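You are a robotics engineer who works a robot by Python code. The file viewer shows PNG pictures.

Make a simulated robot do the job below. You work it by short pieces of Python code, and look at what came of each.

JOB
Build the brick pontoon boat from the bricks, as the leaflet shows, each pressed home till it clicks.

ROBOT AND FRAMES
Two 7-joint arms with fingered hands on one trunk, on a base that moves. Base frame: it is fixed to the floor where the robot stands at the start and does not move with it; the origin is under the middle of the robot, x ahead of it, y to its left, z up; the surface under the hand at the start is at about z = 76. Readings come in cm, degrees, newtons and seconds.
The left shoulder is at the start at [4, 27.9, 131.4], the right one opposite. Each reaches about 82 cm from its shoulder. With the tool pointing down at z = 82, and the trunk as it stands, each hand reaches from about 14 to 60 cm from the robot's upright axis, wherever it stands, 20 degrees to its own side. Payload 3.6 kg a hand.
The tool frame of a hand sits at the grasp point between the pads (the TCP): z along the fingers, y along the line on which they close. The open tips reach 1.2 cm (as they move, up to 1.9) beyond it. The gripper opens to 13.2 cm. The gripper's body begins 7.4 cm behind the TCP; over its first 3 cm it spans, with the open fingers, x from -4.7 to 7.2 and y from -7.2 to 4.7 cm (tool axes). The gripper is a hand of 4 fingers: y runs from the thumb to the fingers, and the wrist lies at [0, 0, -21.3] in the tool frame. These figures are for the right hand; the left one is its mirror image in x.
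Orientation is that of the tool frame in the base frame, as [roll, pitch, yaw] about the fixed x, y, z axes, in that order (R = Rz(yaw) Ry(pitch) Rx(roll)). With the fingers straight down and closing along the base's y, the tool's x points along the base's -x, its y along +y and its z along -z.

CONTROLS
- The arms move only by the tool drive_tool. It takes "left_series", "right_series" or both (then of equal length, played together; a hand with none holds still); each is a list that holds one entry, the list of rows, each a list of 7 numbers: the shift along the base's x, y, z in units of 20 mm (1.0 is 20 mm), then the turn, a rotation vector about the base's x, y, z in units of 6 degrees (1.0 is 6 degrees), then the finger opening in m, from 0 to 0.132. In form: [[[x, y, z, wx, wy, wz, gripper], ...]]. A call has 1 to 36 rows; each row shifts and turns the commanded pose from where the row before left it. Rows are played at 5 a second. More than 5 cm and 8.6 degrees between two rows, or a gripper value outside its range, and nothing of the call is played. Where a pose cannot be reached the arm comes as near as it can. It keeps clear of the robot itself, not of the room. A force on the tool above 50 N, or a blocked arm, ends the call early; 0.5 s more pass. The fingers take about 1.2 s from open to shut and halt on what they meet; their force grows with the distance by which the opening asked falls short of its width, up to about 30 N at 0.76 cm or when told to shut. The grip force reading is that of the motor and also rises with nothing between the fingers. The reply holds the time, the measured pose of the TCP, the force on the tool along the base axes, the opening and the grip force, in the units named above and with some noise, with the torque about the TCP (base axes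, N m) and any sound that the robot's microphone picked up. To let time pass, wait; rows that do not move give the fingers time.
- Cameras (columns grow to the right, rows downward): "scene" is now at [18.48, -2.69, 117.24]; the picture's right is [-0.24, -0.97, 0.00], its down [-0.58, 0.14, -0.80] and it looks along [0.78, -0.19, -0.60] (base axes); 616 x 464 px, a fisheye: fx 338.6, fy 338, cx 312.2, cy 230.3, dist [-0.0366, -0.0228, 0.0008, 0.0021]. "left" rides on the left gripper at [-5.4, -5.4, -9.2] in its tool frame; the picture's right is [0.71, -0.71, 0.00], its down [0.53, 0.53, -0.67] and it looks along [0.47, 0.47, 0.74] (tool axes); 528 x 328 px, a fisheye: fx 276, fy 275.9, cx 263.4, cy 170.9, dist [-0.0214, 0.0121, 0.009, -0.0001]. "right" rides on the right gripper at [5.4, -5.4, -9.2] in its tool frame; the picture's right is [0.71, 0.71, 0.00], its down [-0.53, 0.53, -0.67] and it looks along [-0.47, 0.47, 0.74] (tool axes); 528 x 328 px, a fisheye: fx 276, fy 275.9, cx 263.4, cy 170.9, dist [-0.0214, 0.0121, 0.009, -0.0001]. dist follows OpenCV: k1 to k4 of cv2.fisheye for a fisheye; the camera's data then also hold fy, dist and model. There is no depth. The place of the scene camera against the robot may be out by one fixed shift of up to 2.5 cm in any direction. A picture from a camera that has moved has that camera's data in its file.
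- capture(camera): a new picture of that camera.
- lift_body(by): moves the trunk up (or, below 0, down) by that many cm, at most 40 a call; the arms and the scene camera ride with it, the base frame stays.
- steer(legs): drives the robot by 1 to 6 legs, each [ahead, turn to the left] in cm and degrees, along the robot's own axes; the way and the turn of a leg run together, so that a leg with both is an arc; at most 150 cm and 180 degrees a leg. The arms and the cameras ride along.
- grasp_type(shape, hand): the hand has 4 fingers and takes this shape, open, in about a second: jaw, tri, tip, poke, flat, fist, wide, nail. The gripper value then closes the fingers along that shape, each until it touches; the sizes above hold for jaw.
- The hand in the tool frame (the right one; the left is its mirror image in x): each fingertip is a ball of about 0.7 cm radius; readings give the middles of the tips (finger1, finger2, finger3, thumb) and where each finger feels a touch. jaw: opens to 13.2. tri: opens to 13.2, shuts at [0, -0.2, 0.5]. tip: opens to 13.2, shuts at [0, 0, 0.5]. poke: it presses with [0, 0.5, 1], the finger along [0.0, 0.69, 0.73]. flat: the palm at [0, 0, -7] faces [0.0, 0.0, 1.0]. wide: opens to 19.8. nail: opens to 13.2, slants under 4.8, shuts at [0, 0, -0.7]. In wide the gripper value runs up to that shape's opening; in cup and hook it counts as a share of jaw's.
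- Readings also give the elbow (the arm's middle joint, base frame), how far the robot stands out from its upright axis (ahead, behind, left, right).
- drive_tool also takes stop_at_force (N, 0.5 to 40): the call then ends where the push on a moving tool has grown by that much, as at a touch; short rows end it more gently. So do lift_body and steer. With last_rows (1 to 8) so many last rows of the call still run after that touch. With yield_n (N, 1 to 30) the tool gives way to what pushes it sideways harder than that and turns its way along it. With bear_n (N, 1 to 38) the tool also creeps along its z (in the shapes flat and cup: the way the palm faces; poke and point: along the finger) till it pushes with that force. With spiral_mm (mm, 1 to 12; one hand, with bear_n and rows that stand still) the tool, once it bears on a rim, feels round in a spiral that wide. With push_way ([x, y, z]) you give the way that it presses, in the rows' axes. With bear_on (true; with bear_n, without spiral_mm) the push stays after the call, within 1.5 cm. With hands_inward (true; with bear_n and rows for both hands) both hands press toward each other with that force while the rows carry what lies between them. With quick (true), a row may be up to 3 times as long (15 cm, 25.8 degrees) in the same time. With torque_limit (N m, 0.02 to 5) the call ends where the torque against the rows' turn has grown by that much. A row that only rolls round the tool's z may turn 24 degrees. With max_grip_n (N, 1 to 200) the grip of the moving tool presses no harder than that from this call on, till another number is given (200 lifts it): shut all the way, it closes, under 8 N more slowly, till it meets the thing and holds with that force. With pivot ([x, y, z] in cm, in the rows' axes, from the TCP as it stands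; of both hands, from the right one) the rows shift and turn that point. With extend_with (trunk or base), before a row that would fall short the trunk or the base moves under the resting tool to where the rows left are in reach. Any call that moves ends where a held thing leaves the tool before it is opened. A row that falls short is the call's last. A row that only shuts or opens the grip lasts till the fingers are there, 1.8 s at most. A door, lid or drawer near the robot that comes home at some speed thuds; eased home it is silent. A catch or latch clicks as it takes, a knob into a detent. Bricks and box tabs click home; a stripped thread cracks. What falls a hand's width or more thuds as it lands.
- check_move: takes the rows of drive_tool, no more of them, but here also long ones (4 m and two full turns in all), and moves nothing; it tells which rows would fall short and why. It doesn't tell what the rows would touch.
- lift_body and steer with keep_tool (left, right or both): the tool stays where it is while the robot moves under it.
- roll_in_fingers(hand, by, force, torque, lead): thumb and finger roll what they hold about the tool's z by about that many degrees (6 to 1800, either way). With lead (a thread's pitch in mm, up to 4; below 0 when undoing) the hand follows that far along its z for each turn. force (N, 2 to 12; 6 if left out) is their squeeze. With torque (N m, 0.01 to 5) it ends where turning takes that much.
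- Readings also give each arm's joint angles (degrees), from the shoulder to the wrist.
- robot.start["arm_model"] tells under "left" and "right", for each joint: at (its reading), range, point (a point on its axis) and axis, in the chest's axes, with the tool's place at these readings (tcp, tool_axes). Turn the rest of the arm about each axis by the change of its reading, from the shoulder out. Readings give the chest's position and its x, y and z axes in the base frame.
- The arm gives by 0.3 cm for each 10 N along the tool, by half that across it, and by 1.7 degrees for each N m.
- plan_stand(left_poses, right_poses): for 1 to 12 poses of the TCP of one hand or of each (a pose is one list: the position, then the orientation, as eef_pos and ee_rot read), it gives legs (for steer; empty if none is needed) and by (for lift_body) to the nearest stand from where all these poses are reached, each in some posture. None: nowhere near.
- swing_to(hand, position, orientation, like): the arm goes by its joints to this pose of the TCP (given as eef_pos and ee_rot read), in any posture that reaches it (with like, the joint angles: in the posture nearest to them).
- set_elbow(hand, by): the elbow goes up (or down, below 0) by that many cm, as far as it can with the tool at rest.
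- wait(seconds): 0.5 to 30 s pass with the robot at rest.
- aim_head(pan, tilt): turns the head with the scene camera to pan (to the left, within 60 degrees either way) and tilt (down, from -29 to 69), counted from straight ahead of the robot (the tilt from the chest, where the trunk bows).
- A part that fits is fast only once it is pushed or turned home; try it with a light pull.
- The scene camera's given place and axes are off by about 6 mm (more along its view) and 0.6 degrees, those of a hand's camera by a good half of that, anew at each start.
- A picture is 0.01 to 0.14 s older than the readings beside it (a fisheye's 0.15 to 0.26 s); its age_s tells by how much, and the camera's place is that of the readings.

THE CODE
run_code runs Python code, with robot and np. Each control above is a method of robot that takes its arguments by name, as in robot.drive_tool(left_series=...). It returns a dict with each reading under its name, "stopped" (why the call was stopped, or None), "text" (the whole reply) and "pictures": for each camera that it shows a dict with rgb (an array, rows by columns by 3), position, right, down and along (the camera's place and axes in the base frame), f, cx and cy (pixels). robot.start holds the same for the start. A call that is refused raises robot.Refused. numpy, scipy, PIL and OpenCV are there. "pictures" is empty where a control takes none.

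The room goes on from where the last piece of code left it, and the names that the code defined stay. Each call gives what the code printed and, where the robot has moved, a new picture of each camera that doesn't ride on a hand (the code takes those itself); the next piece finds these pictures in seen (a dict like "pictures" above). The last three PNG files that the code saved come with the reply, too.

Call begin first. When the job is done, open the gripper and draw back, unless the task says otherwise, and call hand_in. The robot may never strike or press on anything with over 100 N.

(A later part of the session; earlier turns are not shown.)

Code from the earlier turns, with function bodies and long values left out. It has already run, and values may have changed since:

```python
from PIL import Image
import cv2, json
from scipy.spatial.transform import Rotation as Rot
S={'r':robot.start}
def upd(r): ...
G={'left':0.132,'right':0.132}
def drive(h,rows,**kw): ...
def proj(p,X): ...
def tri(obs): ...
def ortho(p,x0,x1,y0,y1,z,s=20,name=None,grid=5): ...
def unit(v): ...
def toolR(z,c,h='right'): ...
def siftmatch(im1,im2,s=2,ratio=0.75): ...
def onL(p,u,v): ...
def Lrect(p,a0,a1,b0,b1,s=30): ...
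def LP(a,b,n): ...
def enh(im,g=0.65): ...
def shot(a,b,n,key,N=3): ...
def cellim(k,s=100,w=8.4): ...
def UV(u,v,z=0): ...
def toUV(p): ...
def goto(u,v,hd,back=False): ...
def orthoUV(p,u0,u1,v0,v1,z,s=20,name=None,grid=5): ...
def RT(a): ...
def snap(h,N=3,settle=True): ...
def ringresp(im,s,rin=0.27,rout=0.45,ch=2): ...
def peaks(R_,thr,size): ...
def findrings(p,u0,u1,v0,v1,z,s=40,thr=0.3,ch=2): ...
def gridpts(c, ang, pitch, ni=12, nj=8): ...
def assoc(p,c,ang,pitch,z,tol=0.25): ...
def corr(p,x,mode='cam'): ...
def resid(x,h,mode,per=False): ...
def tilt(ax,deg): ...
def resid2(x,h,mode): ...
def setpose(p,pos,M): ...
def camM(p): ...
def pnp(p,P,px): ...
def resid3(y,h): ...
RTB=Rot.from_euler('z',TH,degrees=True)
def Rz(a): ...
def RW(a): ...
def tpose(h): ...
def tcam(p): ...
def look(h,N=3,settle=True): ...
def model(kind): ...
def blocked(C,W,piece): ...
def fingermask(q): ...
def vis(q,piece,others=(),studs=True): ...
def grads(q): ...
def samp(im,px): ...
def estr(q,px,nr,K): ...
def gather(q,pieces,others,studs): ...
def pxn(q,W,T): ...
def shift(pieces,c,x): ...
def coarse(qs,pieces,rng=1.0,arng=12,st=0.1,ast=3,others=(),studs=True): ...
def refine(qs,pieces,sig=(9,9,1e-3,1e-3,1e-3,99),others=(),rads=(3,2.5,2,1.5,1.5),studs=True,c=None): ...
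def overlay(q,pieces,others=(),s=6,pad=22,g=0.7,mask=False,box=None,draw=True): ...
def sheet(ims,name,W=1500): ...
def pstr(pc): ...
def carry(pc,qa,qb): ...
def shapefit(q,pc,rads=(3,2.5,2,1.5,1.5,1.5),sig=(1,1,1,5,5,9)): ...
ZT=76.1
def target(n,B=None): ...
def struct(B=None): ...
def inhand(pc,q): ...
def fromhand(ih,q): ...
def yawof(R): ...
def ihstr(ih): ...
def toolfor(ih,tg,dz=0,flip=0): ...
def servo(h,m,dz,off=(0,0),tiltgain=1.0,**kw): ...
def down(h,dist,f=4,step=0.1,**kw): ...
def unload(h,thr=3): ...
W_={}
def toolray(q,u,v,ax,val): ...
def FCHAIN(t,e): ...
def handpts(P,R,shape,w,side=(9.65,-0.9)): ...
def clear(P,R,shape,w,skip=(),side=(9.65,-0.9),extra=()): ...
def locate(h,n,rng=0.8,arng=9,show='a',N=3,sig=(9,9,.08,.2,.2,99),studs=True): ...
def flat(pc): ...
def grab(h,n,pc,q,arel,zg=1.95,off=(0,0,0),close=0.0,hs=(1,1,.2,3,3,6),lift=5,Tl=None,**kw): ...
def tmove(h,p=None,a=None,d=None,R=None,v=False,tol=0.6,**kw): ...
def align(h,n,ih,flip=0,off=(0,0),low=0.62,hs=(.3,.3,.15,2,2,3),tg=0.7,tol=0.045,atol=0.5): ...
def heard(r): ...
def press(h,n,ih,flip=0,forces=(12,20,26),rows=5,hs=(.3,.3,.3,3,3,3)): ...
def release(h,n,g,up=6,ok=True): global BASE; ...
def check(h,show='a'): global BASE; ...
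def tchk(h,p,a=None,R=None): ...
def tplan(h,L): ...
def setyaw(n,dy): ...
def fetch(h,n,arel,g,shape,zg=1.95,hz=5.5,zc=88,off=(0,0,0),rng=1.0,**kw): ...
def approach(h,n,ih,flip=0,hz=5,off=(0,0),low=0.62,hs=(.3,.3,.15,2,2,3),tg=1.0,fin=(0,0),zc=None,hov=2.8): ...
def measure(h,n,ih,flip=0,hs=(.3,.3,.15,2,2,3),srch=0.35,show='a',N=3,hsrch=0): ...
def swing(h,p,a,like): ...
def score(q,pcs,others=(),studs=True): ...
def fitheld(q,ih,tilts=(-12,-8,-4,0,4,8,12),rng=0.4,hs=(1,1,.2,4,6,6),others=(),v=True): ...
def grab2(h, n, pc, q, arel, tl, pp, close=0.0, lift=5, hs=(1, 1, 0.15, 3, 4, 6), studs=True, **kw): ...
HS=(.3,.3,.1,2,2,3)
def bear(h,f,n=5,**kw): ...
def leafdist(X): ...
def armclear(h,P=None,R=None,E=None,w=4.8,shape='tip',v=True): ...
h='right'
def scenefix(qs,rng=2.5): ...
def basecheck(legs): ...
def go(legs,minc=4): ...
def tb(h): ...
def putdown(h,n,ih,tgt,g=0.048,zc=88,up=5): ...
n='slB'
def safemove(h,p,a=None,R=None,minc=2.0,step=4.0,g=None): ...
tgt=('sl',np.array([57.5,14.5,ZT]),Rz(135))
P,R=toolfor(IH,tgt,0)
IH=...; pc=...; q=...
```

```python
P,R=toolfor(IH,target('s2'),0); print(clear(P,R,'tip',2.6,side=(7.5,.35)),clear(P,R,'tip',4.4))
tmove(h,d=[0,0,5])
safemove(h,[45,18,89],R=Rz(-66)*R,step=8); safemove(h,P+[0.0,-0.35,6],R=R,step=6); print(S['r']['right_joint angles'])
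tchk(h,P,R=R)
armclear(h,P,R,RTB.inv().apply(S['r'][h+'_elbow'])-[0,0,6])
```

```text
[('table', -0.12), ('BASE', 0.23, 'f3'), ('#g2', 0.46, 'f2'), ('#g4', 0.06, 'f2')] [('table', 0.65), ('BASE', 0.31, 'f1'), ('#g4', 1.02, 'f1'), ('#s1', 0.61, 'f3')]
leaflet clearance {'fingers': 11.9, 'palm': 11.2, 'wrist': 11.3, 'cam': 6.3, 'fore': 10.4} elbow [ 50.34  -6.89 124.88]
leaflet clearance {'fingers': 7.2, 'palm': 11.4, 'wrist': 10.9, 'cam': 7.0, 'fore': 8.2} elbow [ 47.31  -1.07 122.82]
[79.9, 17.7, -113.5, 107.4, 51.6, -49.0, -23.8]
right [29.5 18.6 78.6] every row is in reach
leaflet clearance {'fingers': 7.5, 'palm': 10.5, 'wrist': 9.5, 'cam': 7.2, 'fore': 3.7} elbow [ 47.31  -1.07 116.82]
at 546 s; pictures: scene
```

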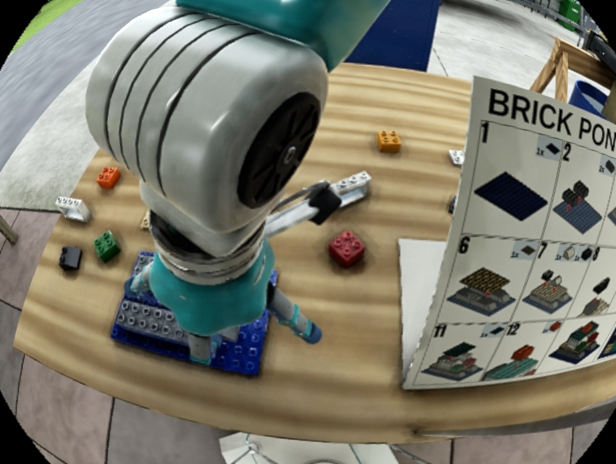

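```python
m=approach(h,'s2',IH,off=(0.35,0),fin=(0.015,0),hs=HS,tg=0.6); IH=m['ih']; armclear(h)
down(h,0.7,f=2.5)
m=measure(h,'s2',IH,hs=HS); IH=m['ih']
if np.abs(m['e'][:2]).max()<0.08 and m['e'][2]<0.5:
    ok,m=press(h,'s2',IH,forces=(10,15,20))
    if ok: release(h,'s2',0.042)
```

```text
err [0.35 0.14 2.95] rot [-0.5 -0.  -0.8] | base [32.51 24.71 76.03] [  0.4  -0.1 -91.2] n 1435 0.34 | held 117 0.35 inhand [0.59 0.17 1.76] rpy [   0.9  -12.  -179.6]
err [0.35 0.02 2.7 ] rot [ 0.1  0.1 -0.6] | base [32.56 24.82 76.  ] [  0.4  -0.1 -91.2] n 1446 0.36 | held 117 0.30 inhand [0.61 0.17 1.74] rpy [   1.   -12.  -179.9]
err [0.35 0.05 0.76] rot [-0.5  0.1  0.2] | base [32.58 24.83 76.05] [  0.4   0.  -91.2] n 1344 0.37 | held 120 0.22 inhand [0.58 0.17 1.73] rpy [   0.4  -11.9 -179.5]
err [ 0.02 -0.05  0.6 ] rot [-0.7  0.2  0.4] | base [32.6  24.71 76.03] [  0.3  -0.  -91.2] n 1345 0.36 | held 118 0.19 inhand [0.6  0.18 1.73] rpy [   0.1  -11.8 -179.3]
err [0.   0.03 0.62] rot [-0.1 -0.1 -0.3] | base [32.61 24.7  76.03] [  0.4  -0.  -91.2] n 1359 0.36 | held 117 0.18 inhand [0.61 0.17 1.74] rpy [   0.2  -12.1 -179.4]
leaflet clearance {'fingers': 7.5, 'palm': 10.7, 'wrist': 9.8, 'cam': 7.3, 'fore': 4.9} elbow [ 45.51  -0.79 118.7 ]
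right t 554.4 T [29.6  18.75 78.87] rpy [  0.1 -12.   88. ] F [-0.5  0.9  1.9] M [ 0.01 -0.04  0.03] w 2.66 gf 30.0 STOP: stopped in row 6 (right hand): the force on the tool changed by as much as was asked; the commanded 
err [ 0.01 -0.01  0.34] rot [-0.5 -0.1  0.3] | base [32.76 24.9  76.12] [  0.4   0.  -91.3] n 1315 0.36 | held 120 0.20 inhand [0.54 0.21 1.71] rpy [  -0.1  -12.2 -179. ]
right t 556.0 T [29.51 18.76 78.81] rpy [  0.1 -12.   88. ] F [ 0.4 -0.1  8.6] M [ 0.    0.02 -0.01] w 2.7 gf 29.4 
    touch [None, 1, None, 1]
right t 557.4 T [29.35 18.73 78.38] rpy [  0.1 -11.9  88. ] F [-0.2 -4.7 15.7] M [ 0.01 -0.09 -0.01] w 2.75 gf 29.7 
    touch [None, 1, None, 1]
right t 558.5 T [29.52 18.64 78.29] rpy [ -0.  -11.9  88. ] F [ 0.9 -4.6 18. ] M [-0.06  0.01  0.02] w 2.9 gf 30.4 
   > heard: click
    touch [1, 1, None, 1]
err [-0.03 -0.07 -0.05] rot [-0.9 -0.8  0.7] | base [32.65 24.72 76.02] [  0.4  -0.  -91.3] n 1322 0.38 | held 115 0.25 inhand [0.57 0.28 1.59] rpy [  -0.8  -12.9 -178.6]
right t 562.1 T [29.59 18.94 78.44] rpy [  0.2 -12.   87.9] F [-0.1  0.4 -1.3] M [ 0.    0.   -0.03] w 2.86 gf 30.5 
right t 563.6 T [29.59 18.94 78.46] rpy [  0.1 -11.9  88.1] F [ 0.5  1.1 -0.4] M [ 0.01 -0.03  0.01] w 4.25 gf 0.1 
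base pos [32.63 25.06 76.  ] rpy [  0.4   0.1 -91.8] mad 0.37
BASE updated
at 566 s; pictures: scene, a.png
```

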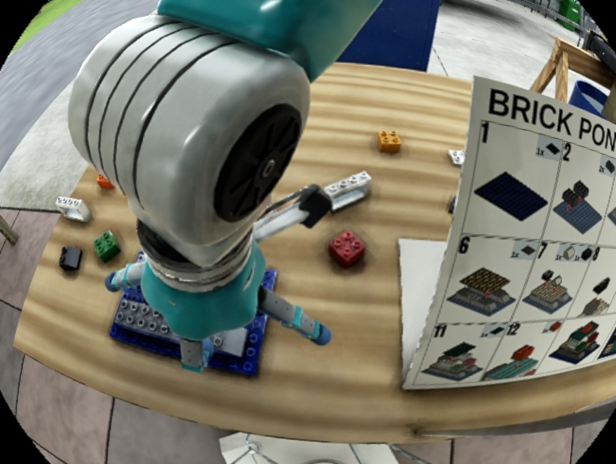

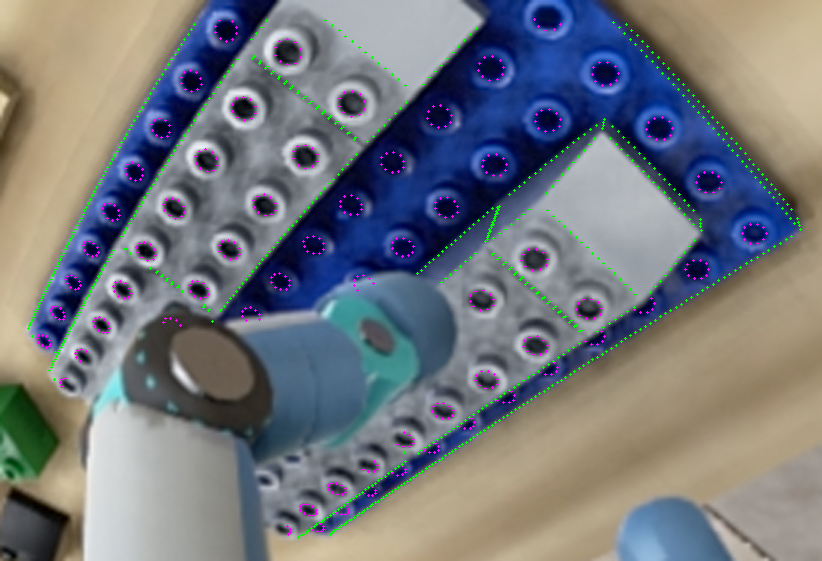

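```python
safemove(h,[36,20,90],R=RW(80),step=6); safemove(h,[52,12,95],a=100,step=7); safemove(h,[55,-8,98],a=120,step=7); print(S['r']['right_joint angles'])
safemove(h,[55,-14,97],a=150,step=7)
q=look(h)
orthoUV_=lambda q,u0,u1,v0,v1,z,s,name: Image.fromarray(cv2.remap(q['rgb'],*[c for c in np.moveaxis(proj(q,np.stack(list(np.meshgrid(np.arange(u1,u0,-1/s),np.arange(v1,v0,-1/s),indexing='ij'))+[np.full((len(np.arange(u1,u0,-1/s)),len(np.arange(v1,v0,-1/s))),z)],-1)).astype(np.float32),-1,0)],cv2.INTER_CUBIC)).save(name+'.png')
orthoUV_(q,30,70,-40,10,76.8,20,'b'); Image.fromarray(q['rgb']).resize((1056,656)).save('a.png')
```

```text
leaflet clearance {'fingers': 8.9, 'palm': 14.3, 'wrist': 15.7, 'cam': 9.9, 'fore': 14.2} elbow [ 48.05  -0.52 127.73]
leaflet clearance {'fingers': 10.9, 'palm': 10.9, 'wrist': 15.5, 'cam': 16.9, 'fore': 16.6} elbow [ 52.53 -11.84 132.3 ]
leaflet clearance {'fingers': 7.5, 'palm': 9.3, 'wrist': 16.3, 'cam': 20.4, 'fore': 17.4} elbow [ 49.14 -30.23 137.  ]
[90.0, 79.3, -115.9, 116.8, 89.0, -53.0, -127.9]
leaflet clearance {'fingers': 3.7, 'palm': 8.8, 'wrist': 15.3, 'cam': 20.0, 'fore': 16.4} elbow [ 46.35 -34.58 136.97]
at 576 s; pictures: scene, b.png, a.png
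```

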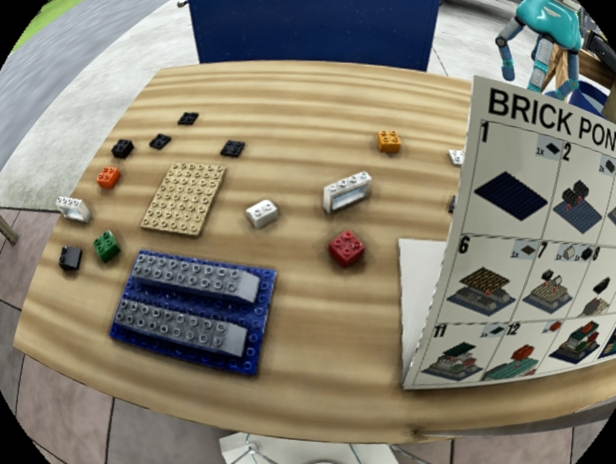

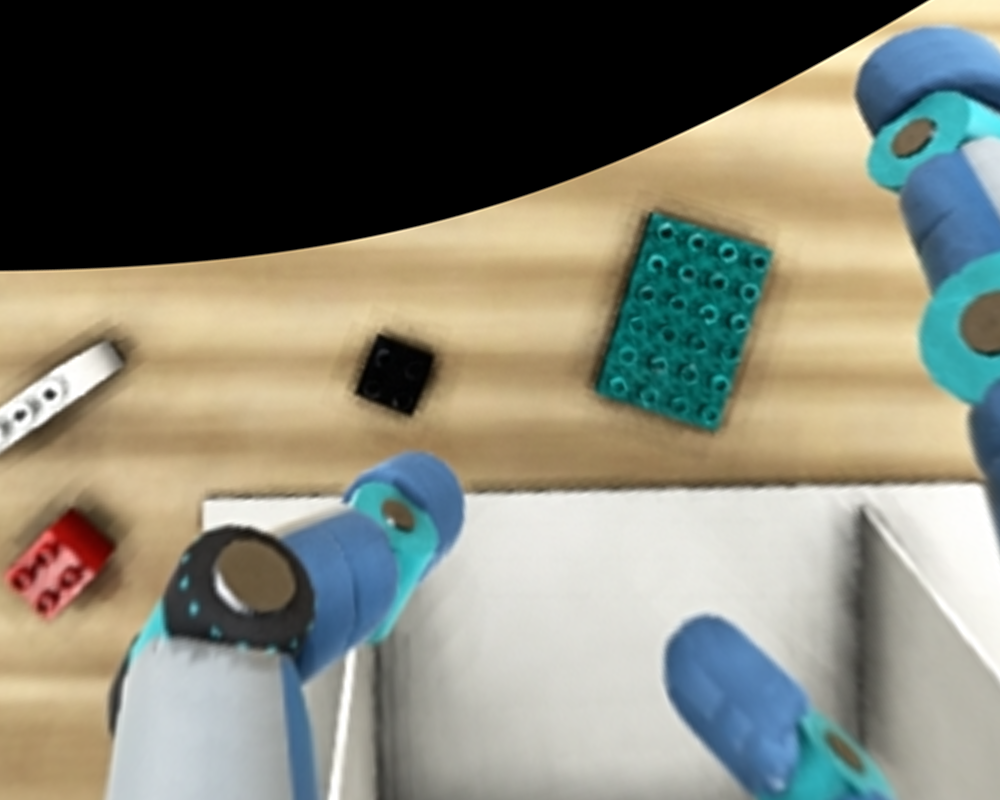

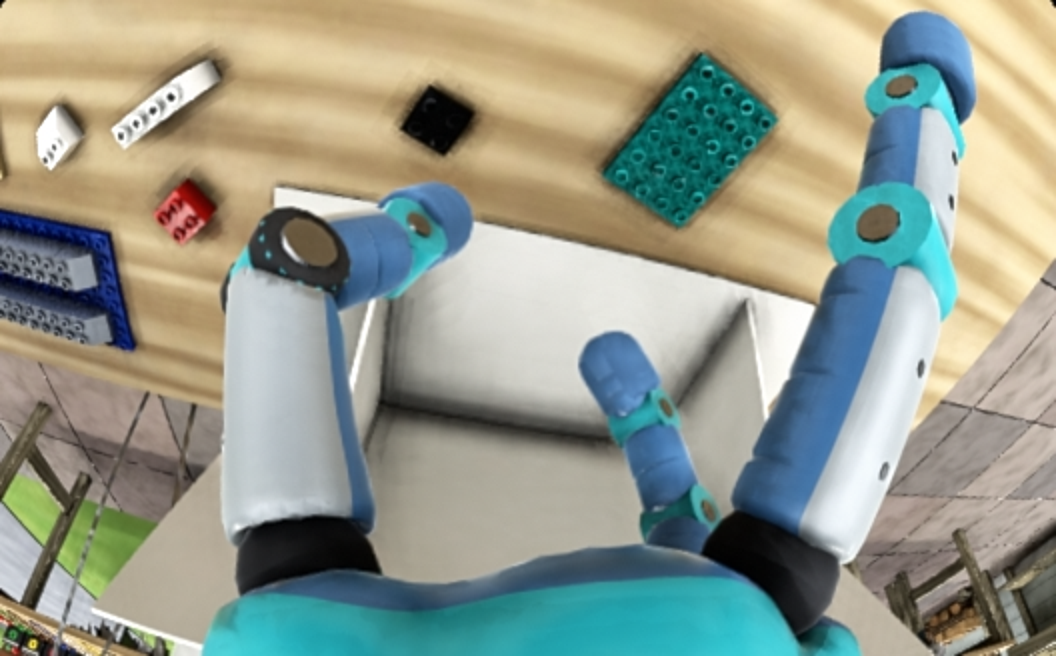

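```python
W_['teal']=('teal',np.array([53.9,-24.2,ZT]),Rz(73)); pc,_=coarse([q],[W_['teal']],rng=1,arng=6); pc,inf=refine([q],pc); W_['teal']=flat(pc[0]); print(pstr(pc[0]))
n='pD'; W_[n]=('p22',np.array([51.2,-9.6,ZT]),Rz(70))
def leafdist(X):
    X=np.atleast_2d(X); poly=np.array([[25.4,76],[40.5,101.9],[41.3,101.4],[45.5,76]],np.float32)
    d2=np.array([max(0,-cv2.pointPolygonTest(poly,(float(x[0]),float(x[2])),True)) for x in X])
    dv=np.maximum(0,np.maximum(X[:,1]-0.3,-42.8-X[:,1])); return np.hypot(d2,dv)
safemove(h,[54,-9,92],a=70,g=0.048,step=6)
print(clear(W_[n][1]+[0,0,1.2],RW(70),'tip',4.8,skip=[n]),clear(W_[n][1]+[0,0,1.2],RW(70),'tip',2.8,skip=[n],side=(7.5,.35)))
safemove(h,W_[n][1]+[0,0,4.5],a=70,minc=0.8)
q,pc=locate(h,n,show='b'); W_[n]=flat(pc)
```

```text
teal pos [ 53.88 -24.28  76.1 ] rpy [-0.  -0.  72.6]
leaflet clearance {'fingers': 5.7, 'palm': 6.9, 'wrist': 11.1, 'cam': 13.4, 'fore': 12.2} elbow [ 49.93 -29.79 133.4 ]
[('table', -0.02)] [('table', -0.02)]
leaflet clearance {'fingers': 1.2, 'palm': 2.5, 'wrist': 3.5, 'cam': 9.0, 'fore': 4.6} elbow [ 51.01 -26.41 125.12]
pD p22 pos [51.09 -9.81 76.03] rpy [-0.   0.  68.7] sc 0.82 n 173 mad 0.26
at 583 s; pictures: scene, b.png
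```

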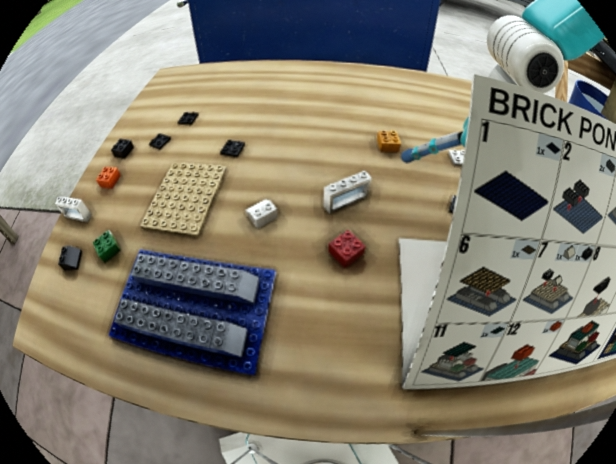

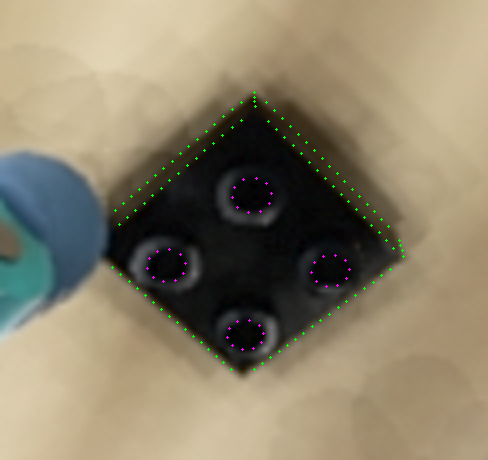

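```python
def grabthin(h,n,pc,q,arel,grip=14,tl=0,lift=4,back=0.0,hs=(1,1,.15,4,6,6),pp=(0,0),studs=True):
    Y=Rz(yawof(pc[2])); R=Rot.from_rotvec(Y.apply(tl if np.ndim(tl) else [0,tl,0]),degrees=True)*RW(yawof(pc[2])+arel)
    goal=lambda p: p[1]+Y.apply([pp[0],pp[1],1.1])-R.apply([0,0,.45])
    d=goal(pc)-q['T']; tmove(h,d=[d[0],d[1],0],R=R)
    tmove(h,d=[0,0,d[2]+0.2],step=1.0,stop_at_force=4)
    for it in range(2):
        q0,p0=locate(h,n,rng=0.45,arng=3,show=None,studs=studs); e=goal(p0)-q0['T']; print('grasp offset',e)
        if np.abs(e[:2]).max()<0.1: break
        tmove(h,d=[e[0],e[1],0])
    r=down(h,1.0,f=1.8,step=0.1); print(r.get(h+'_touch'))
    if back: tmove(h,d=[0,0,back])
    q0,p0=locate(h,n,rng=0.3,arng=3,show='b',studs=studs)
    r=drive(h,[[0]*6+[0.0]],max_grip_n=grip); tb(h); print(r[h+'_fingertips'],r.get(h+'_touch'))
    r=tmove(h,d=[0,0,lift],step=0.8,v=True); print(r.get(h+'_touch'))
    q2=look(h); ih=inhand(p0,q0); print('before',ihstr(ih))
    ih,hp=fitheld(q2,(ih[0],ih[1]-[0,0,0.05],ih[2]),tilts=(-8,0,8),hs=hs); print(q2['tips'].tolist())
    sheet([overlay(q2,[hp],s=4,g=0.5)],'a'); return ih
IH=grabthin(h,n,pc,q,0)
```

```text
pD p22 pos [51.06 -9.6  76.02] rpy [-0.  0. 69.] sc 0.76 n 182 mad 0.26
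grasp offset [ 0.13 -0.08 -0.16]
pD p22 pos [51.05 -9.49 76.13] rpy [ 0.  -0.  68.8] sc 0.78 n 184 mad 0.29
grasp offset [-0.02  0.05 -0.28]
right t 588.2 T [51.14 -9.62 77.38] rpy [-0.1  0.4 68.9] F [ 0.8 -0.8  2.8] M [-0.    0.08  0.01] w 4.76 gf 0.1 STOP: stopped in row 8 (right hand): the force on the tool changed by as much as was asked; the commanded 
[None, [-0.16, 2.87, 1.39], None, [-0.34, -3.28, 1.3]]
pD p22 pos [51.13 -9.61 76.11] rpy [ 0. -0. 69.] sc 0.74 n 182 mad 0.27
right t 589.8 T [51.21 -9.64 77.3 ] rpy [-0.1  0.4 68.9] F [0.1 0.  3.5] M [ 0.01  0.02 -0.01] w 2.63 gf 10.6 
[[9.55, 0.04, -0.98], [-0.04, 2.3, 0.59], [-9.61, -0.01, -0.9], [0.08, -1.9, 0.58]] [None, [-0.17, 1.98, 1.06], None, [-0.12, -1.59, 0.97]]
right t 591.5 T [51.12 -9.79 81.16] rpy [-0.2  0.4 68.9] F [ 0.8 -0.8 -0.7] M [ 0.01  0.   -0.01] w 1.68 gf 13.9 
[None, [-0.02, 0.85, 0.97], None, [0.0, -1.16, 1.12]]
before inhand [-0.02  0.06  1.28] rpy [ 0.1 -0.3  0.1]
  t 0 sc 0.669 mad 0.19 n 76 inhand [ 0.12 -0.39  1.27] rpy [-4.3 -2.1 -0.7]
  t 8 sc 0.669 mad 0.31 n 78 inhand [ 0.15 -0.41  1.27] rpy [-4.7 -0.3 -1. ]
  t -8 sc 0.654 mad 0.23 n 70 inhand [ 0.13 -0.23  1.19] rpy [ 2.  -3.7  1.1]
[[7.68, -0.07, 0.38], [-0.04, 1.12, 0.31], [-7.59, -0.04, 0.41], [-0.01, -1.05, 0.47]]
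at 592 s; pictures: scene, b.png, a.png
```

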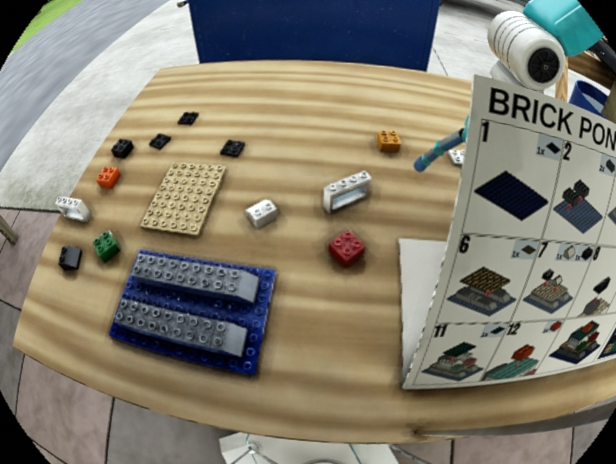

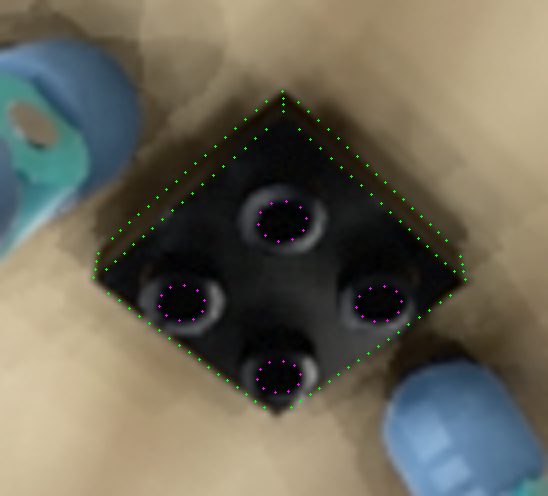

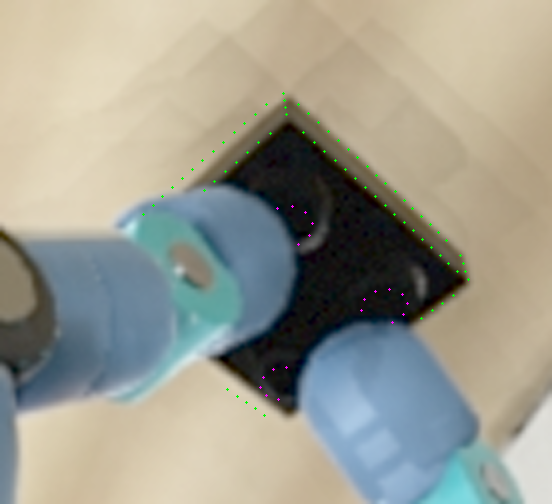

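```python
q2=look(h); best=[]
for dz in (0.4,0.6,0.8):
    ih,hp=fitheld(q2,('p22',np.array([0,0,1.28+dz]),IH[2]),tilts=(0,),hs=(1,1,.3,5,6,6))
ih,hp=fitheld(q2,('p22',np.array([0,0,1.88]),RW(0).inv()),tilts=(-6,0,6),hs=(1,1,.3,5,6,6)); IH=ih
print(S['r'][h+'_grip_width'],S['r'][h+'_fingertips'])
upd(robot.wait(seconds=3)); q3=look(h); ih3,hp3=fitheld(q3,IH,tilts=(0,),hs=(1,1,.3,5,6,6)); tb(h); print(S['r'].get(h+'_touch'))
sheet([overlay(q2,[hp],s=5,g=0.45),overlay(q3,[hp3],s=5,g=0.45,draw=False)],'a')
```

```text
t 0 sc 0.743 mad 0.19 n 97 inhand [-0.06 -0.03  1.89] rpy [-1.  -0.6  0.2]
  t 0 sc 0.738 mad 0.16 n 96 inhand [-0.07 -0.01  1.93] rpy [-0.4 -0.6  0.3]
  t 0 sc 0.734 mad 0.14 n 94 inhand [-0.09  0.01  1.96] rpy [-0.1 -0.7  0.4]
  t -6 sc 0.738 mad 0.12 n 95 inhand [-0.09  0.02  1.95] rpy [ 0.3 -1.   0.6]
  t 0 sc 0.735 mad 0.14 n 94 inhand [-0.08  0.01  1.95] rpy [ 0.1 -0.5  0.5]
  t 6 sc 0.732 mad 0.17 n 96 inhand [-0.07 -0.01  1.93] rpy [-0.2 -0.1  0.4]
1.58 [[7.5, -0.03, 0.38], [-0.04, 1.12, 0.31], [-7.59, -0.04, 0.41], [-0.01, -1.05, 0.47]]
  t 0 sc 0.736 mad 0.12 n 92 inhand [-0.09  0.01  1.96] rpy [ 0.1 -0.5  0.5]
right t 596.0 T [51.14 -9.78 81.12] rpy [-0.2  0.4 68.9] F [ 0.2 -0.   0.2] M [ 0.02 -0.02 -0.01] w 1.58 gf 13.4 
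[None, [0.03, 0.94, 1.01], None, [-0.01, -1.05, 1.07]]
at 596 s; pictures: scene, a.png
```

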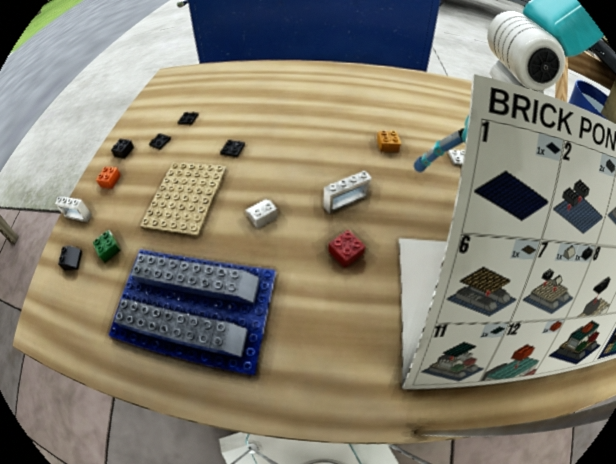

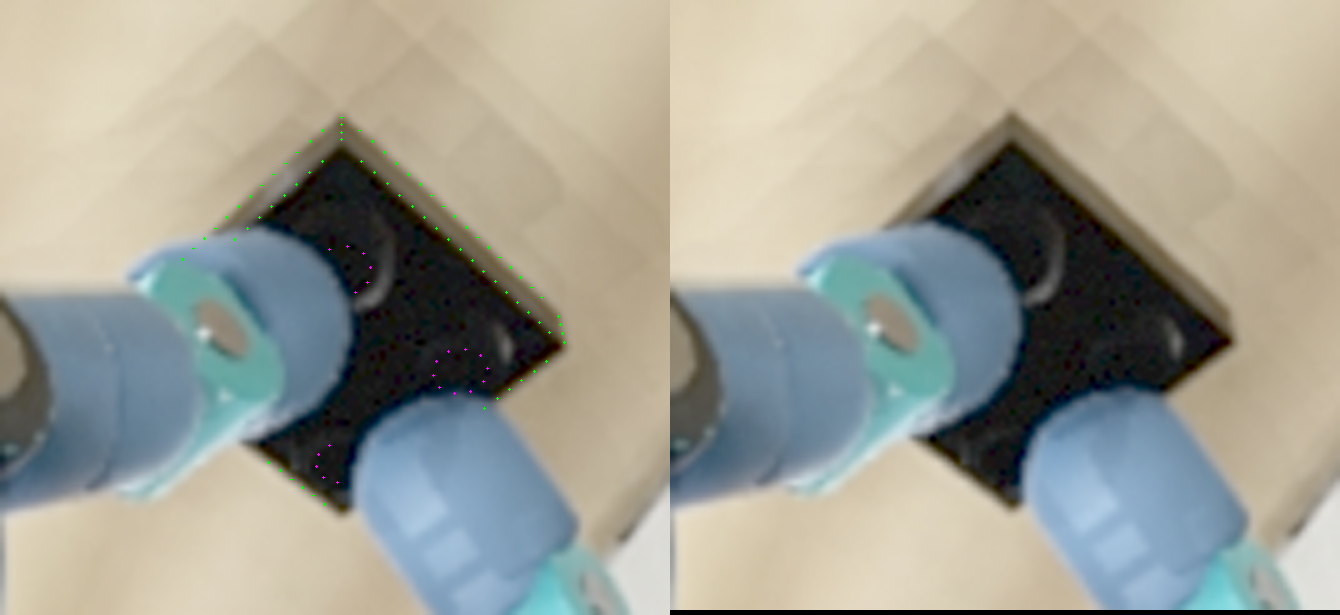

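```python
IH=ih3; del W_['pD']
P,R=toolfor(IH,target('p4'),0,flip=180); print(clear(P,R,'tip',0.8,side=(7.5,.35)),clear(P,R,'tip',3))
safemove(h,[55,-5,85],minc=0.8); safemove(h,[55,14,85.5],step=7); safemove(h,[42,22,85.5],R=R,step=7); print(S['r'][h+'_grip_width'])
safemove(h,P+[0,0,4.5],step=7); print(S['r'][h+'_grip_width'])
HP=(.15,.15,.08,1,1,2)
m=approach(h,'p4',IH,flip=180,hz=4.5,hs=HP,tg=0.5,hov=1.8); IH=m['ih']; armclear(h)
```

```text
[('table', 3.3), ('#g2', 0.44, 'f2'), ('#g4', 0.37, 'f1')] [('table', 3.3), ('#g4', 0.81, 'f1')]
leaflet clearance {'fingers': 5.5, 'palm': 6.8, 'wrist': 8.1, 'cam': 13.2, 'fore': 9.2} elbow [ 51.63 -24.56 128.11]
leaflet clearance {'fingers': 8.1, 'palm': 13.3, 'wrist': 14.1, 'cam': 14.6, 'fore': 12.6} elbow [ 50.94  -8.82 123.83]
leaflet clearance {'fingers': 11.1, 'palm': 16.6, 'wrist': 16.1, 'cam': 13.9, 'fore': 11.8} elbow [ 47.05  -1.23 123.1 ]
1.58
leaflet clearance {'fingers': 11.3, 'palm': 17.2, 'wrist': 18.5, 'cam': 13.0, 'fore': 12.2} elbow [ 44.35   2.5  122.13]
1.57
err [ 0.08 -0.15  1.78] rot [-0.6  0.  -0.3] | base [32.84 25.09 76.09] [  0.4   0.  -91.7] n 1579 0.30 | held 94 0.32 inhand [-0.1  -0.03  1.95] rpy [ 0.3 -0.7  0.2]
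err [-0.02 -0.01  0.84] rot [-0.3  0.1  0.1] | base [32.72 25.16 76.06] [  0.4   0.  -91.7] n 1583 0.33 | held 94 0.27 inhand [-0.11 -0.01  1.93] rpy [ 0.5 -0.8  0.2]
err [ 0.02 -0.03  0.65] rot [-0.5  0.3 -0. ] | base [32.72 25.15 76.04] [  0.4  -0.1 -91.7] n 1584 0.33 | held 98 0.25 inhand [-0.08 -0.02  1.93] rpy [ 0.6 -0.9  0.1]
leaflet clearance {'fingers': 11.0, 'palm': 16.8, 'wrist': 17.9, 'cam': 13.0, 'fore': 9.6} elbow [ 42.89   2.48 119.17]
at 609 s; pictures: scene, a.png
```

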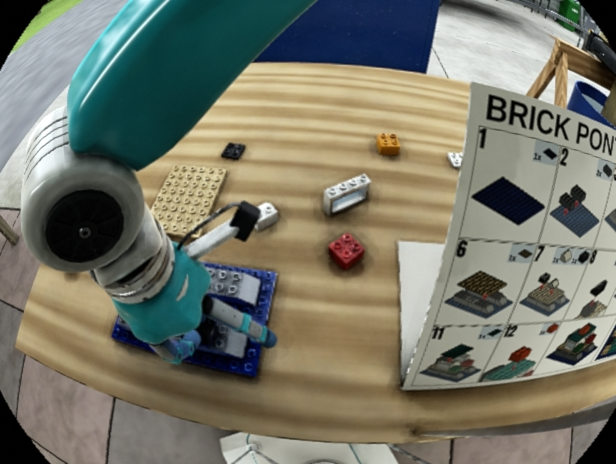

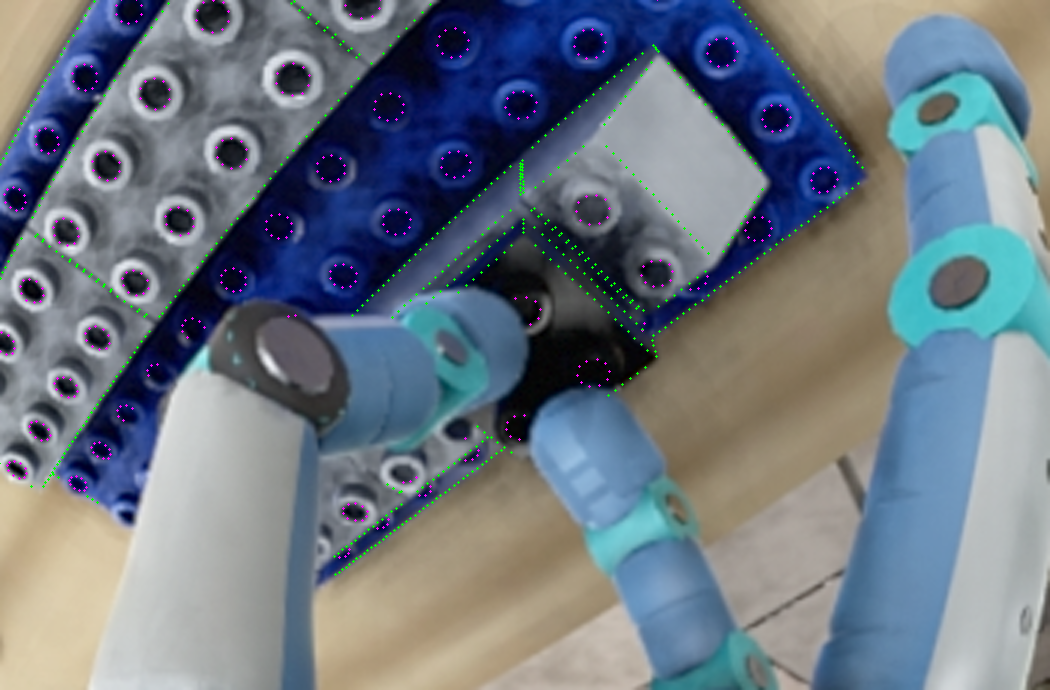

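```python
down(h,0.7,f=2.5)
m=measure(h,'p4',IH,flip=180,hs=HP); IH=m['ih']
def press(h,n,ih,flip=0,forces=(12,20,26),rows=5,hs=(.3,.3,.3,3,3,3),hsrch=0.25):
    ok=False
    for f in forces:
        r=bear(h,f,n=rows)
        if any('click' in l for l in heard(r)): ok=True; break
        if r['stopped']: break
    m=measure(h,n,ih,flip,hs=hs,hsrch=hsrch)
    return ok,m
if np.abs(m['e'][:2]).max()<0.08 and m['e'][2]<0.52:
    ok,m=press(h,'p4',IH,flip=180,forces=(10,15,19),hs=(.15,.15,.15,2,2,2),hsrch=0)
    if ok: release(h,'p4',0.036)
```

```text
right t 611.1 T [29.18 22.02 80.83] rpy [-0.7  0.7 88.4] F [ 1.  -0.7  1.2] M [-0.01  0.01  0.01] w 1.58 gf 14.2 STOP: stopped in row 6 (right hand): the force on the tool changed by as much as was asked; the commanded 
err [-0.06 -0.13  0.33] rot [-0.4  0.7  0. ] | base [32.62 25.12 76.03] [  0.3  -0.1 -91.6] n 1583 0.32 | held 94 0.26 inhand [-0.08  0.02  1.92] rpy [ 0.6 -1.3  0.1]
at 612 s; pictures: scene, a.png
```

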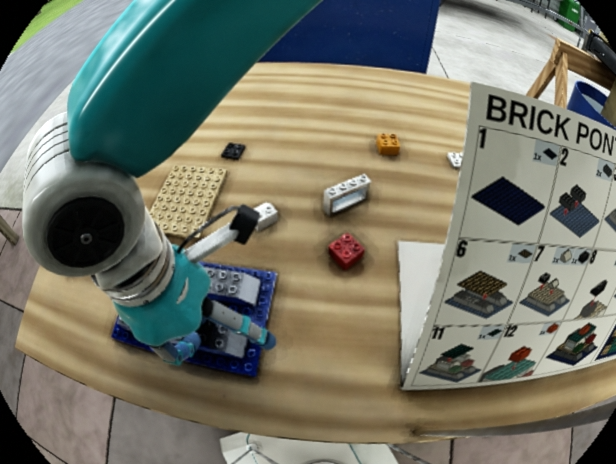

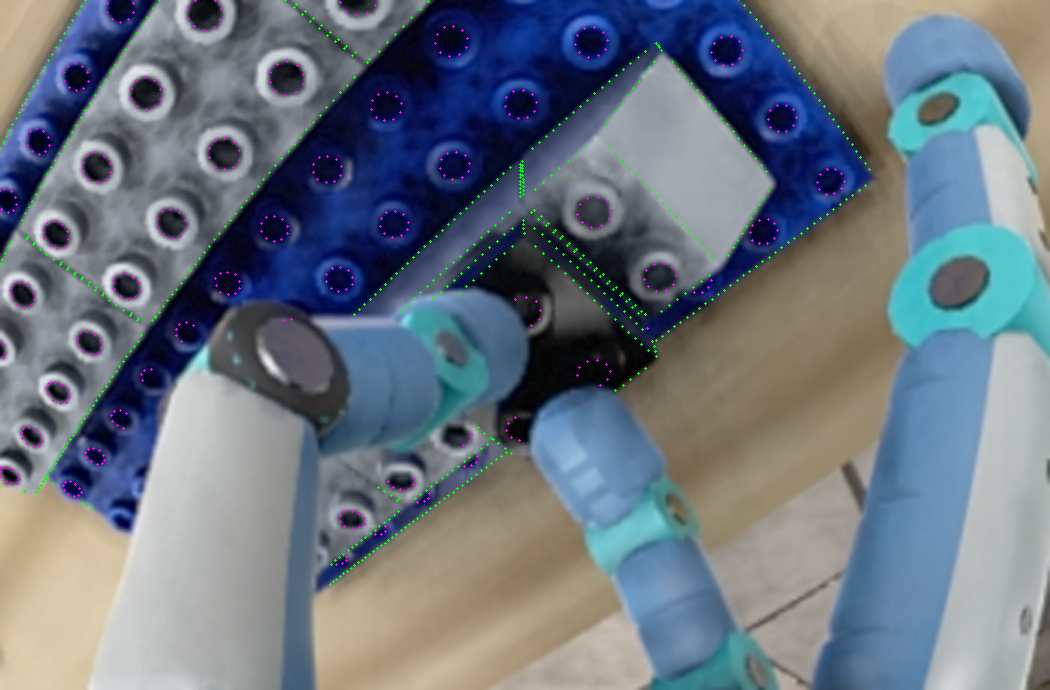

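```python
def seat(h,n,ih,flip=0,hs=HP,fin=(0,0),tries=3,tol=0.08,tg=0.3,f=2.5):
    for t in range(tries):
        down(h,0.7,f=f)
        m=measure(h,n,ih,flip,hs=hs); ih=m['ih']
        if np.abs(m['e'][:2]-fin).max()<tol and m['e'][2]<0.52: return True,m
        if t<tries-1:
            servo(h,m,0.58,fin,tiltgain=0); m=align(h,n,ih,flip,fin,0.55,hs,tg); ih=m['ih']
    return False,m
servo(h,m,0.58,tiltgain=0); m=align(h,'p4',IH,180,(0,0),0.55,HP,0.3); IH=m['ih']
good,m=seat(h,'p4',IH,180); IH=m['ih']
if good:
    ok,m=press(h,'p4',IH,flip=180,forces=(10,15,19),hs=(.15,.15,.15,2,2,2),hsrch=0)
    if ok: release(h,'p4',0.036)
```

```text
err [0.07 0.05 0.61] rot [-0.4  0.7 -0.1] | base [32.82 25.12 76.15] [  0.5  -0.  -91.7] n 1585 0.32 | held 99 0.38 inhand [-0.11 -0.03  1.92] rpy [ 0.6 -1.3 -0. ]
err [-0.05 -0.05  0.52] rot [-0.2  0.2 -0.1] | base [32.79 25.13 76.08] [  0.4  -0.  -91.7] n 1591 0.33 | held 101 0.26 inhand [-0.09 -0.02  1.92] rpy [ 0.5 -1.4  0. ]
err [0.   0.04 0.54] rot [-0.1  0.3 -0. ] | base [32.76 24.96 76.09] [  0.4  -0.1 -91.7] n 1588 0.33 | held 96 0.24 inhand [-0.08  0.01  1.92] rpy [ 0.4 -1.5  0.1]
right t 616.0 T [29.43 21.82 80.95] rpy [-0.7  1.1 88.2] F [0.2 0.2 2.4] M [ 0.05 -0.03 -0.04] w 1.58 gf 14.1 STOP: stopped in row 4 (right hand): the force on the tool changed by as much as was asked; the commanded 
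err [0.04 0.02 0.32] rot [-0.1  0.4 -0.2] | base [32.72 24.98 76.17] [  0.3  -0.  -91.7] n 1597 0.34 | held 98 0.24 inhand [-0.06  0.    1.92] rpy [ 0.5 -1.5 -0.1]
right t 617.6 T [29.42 21.81 80.93] rpy [-0.7  1.1 88.2] F [-0.1  0.1  9.8] M [-0.   -0.04 -0.02] w 1.6 gf 14.1 
    touch [None, 1, None, 1]
right t 618.9 T [29.42 21.81 80.92] rpy [-0.7  1.1 88.2] F [ 1.  -1.7 15.3] M [ 0.02 -0.07 -0.01] w 1.61 gf 14.6 
    touch [None, 1, None, 1]
right t 620.0 T [29.42 21.88 80.78] rpy [-0.7  1.1 88.2] F [-0.1 -1.8 17.6] M [-0.02 -0.04  0.01] w 1.66 gf 13.8 
    touch [None, 1, None, 1]
err [0.04 0.02 0.29] rot [-0.1  0.1 -0.1] | base [32.74 25.05 76.05] [  0.4  -0.1 -91.6] n 1588 0.34 | held 97 0.22 inhand [-0.06  0.    1.9 ] rpy [ 0.4 -1.1  0. ]
at 621 s; pictures: scene, a.png
```

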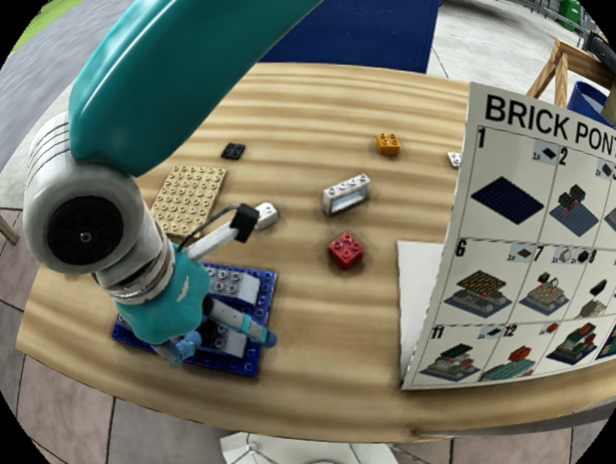

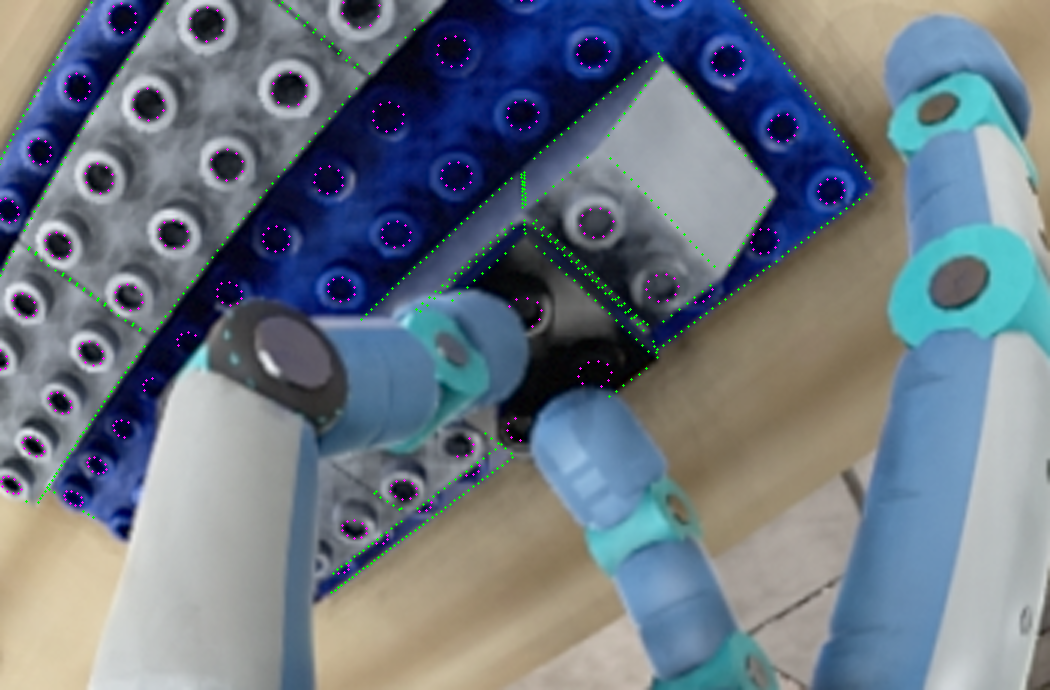

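```python
def grads(q):
    if 'gx' not in q:
        f=cv2.GaussianBlur(q['rgb'].astype(np.float32),(0,0),0.6)
        nrm=2*np.sqrt(cv2.GaussianBlur(f,(0,0),5)+6)
        q['gx']=cv2.Sobel(f,-1,1,0,ksize=3)/8/nrm; q['gy']=cv2.Sobel(f,-1,0,1,ksize=3)/8/nrm
    return q['gx'],q['gy']
for qq in (q2,q3):
    for k in ('gx','gy'): qq.pop(k,None)
    ih,hp=fitheld(qq,('p22',np.array([0,0,1.85]),RW(0).inv()),tilts=(0,),hs=(1,1,.3,2,2,6))
drive(h,[[0,0,0.25,0,0,0,G[h]]]); upd(robot.wait(seconds=0.5)); tb(h)
m=measure(h,'p4',ih,flip=180,hs=HP)
sheet([overlay(m['q'],m['st']+[m['hp']],s=8,box=(215,70,330,185),g=0.5,draw=d_) for d_ in (True,False)],'a',W=2000)
```

```text
t 0 sc 0.709 mad 0.14 n 89 inhand [-0.05 -0.02  1.88] rpy [ 0.4 -0.5  0.5]
  t 0 sc 0.713 mad 0.14 n 86 inhand [-0.05 -0.02  1.89] rpy [ 0.4 -0.5  0.5]
right t 621.5 T [29.41 21.89 80.8 ] rpy [-0.7  1.1 88.3] F [1.4 0.6 7.1] M [ 0.03 -0.01  0.05] w 1.63 gf 13.7 
err [0.06 0.05 0.32] rot [ 0.  -0.7 -0.2] | base [32.73 25.06 76.06] [  0.3  -0.1 -91.6] n 1617 0.27 | held 92 0.27 inhand [-0.04 -0.04  1.87] rpy [ 0.4 -0.3 -0.1]
at 622 s; pictures: scene, a.png
```

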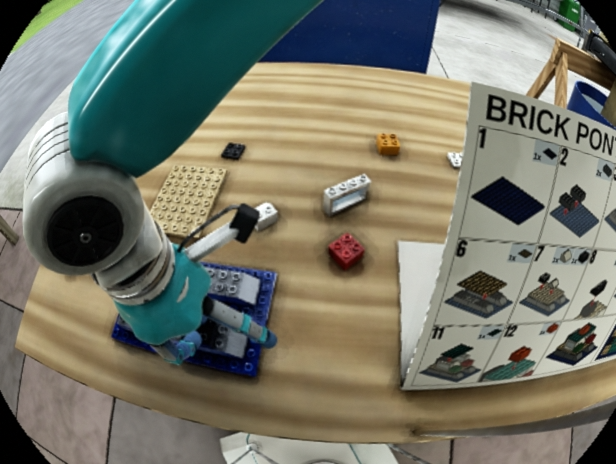

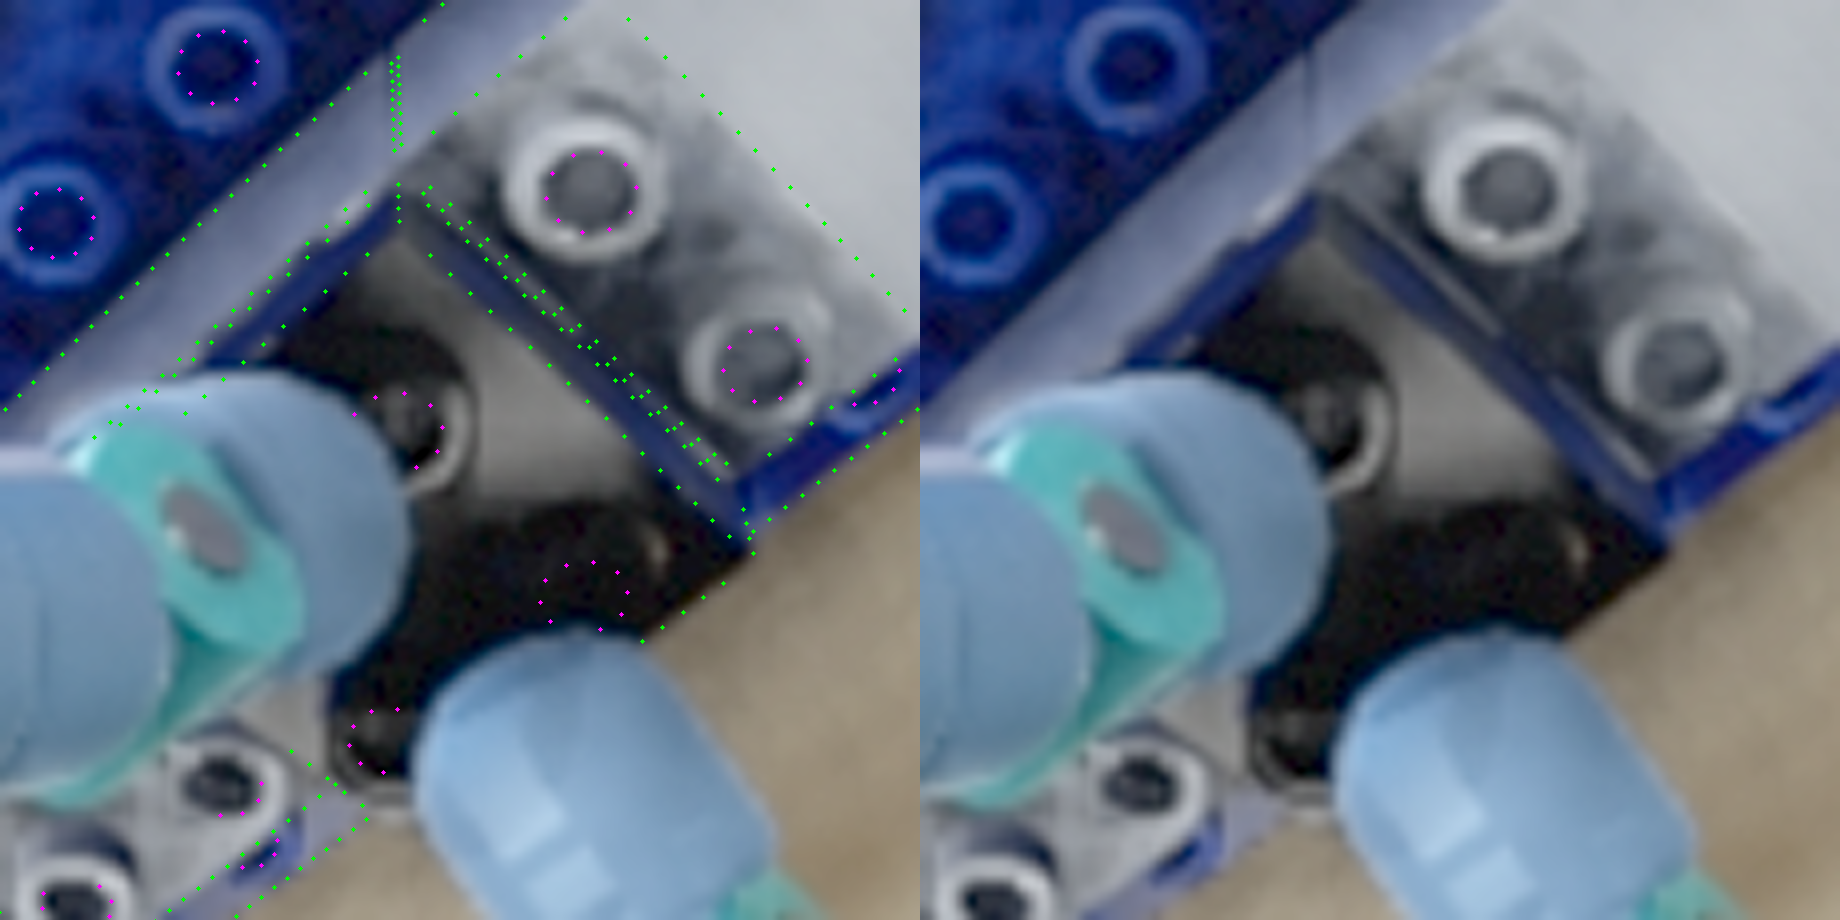

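```python
IH=m['ih']
r=bear(h,22,n=5,spiral_mm=3)
m=measure(h,'p4',IH,flip=180,hs=(.15,.15,.15,2,2,2))
```

```text
right t 625.4 T [29.33 21.85 80.37] rpy [-0.4  1.6 87.8] F [ 0.9 -0.9  3.5] M [ 0.02 -0.02  0.03] w 1.63 gf 14.4 STOP: stopped in row 5 (right hand): it sank and bears again, or is held from two sides; the commanded pos
   > the right tool went since the first touch: [-0.04, -0.03, -0.41]
   > heard: click
    touch [None, 1, None, 1]
err [-0.03 -0.02 -0.06] rot [-0.2 -0.3 -0.4] | base [32.67 24.93 76.03] [  0.4  -0.1 -91.3] n 1633 0.27 | held 86 0.26 inhand [-0.04 -0.01  1.85] rpy [ 0.2 -1.3  0.5]
at 626 s; pictures: scene, a.png
```

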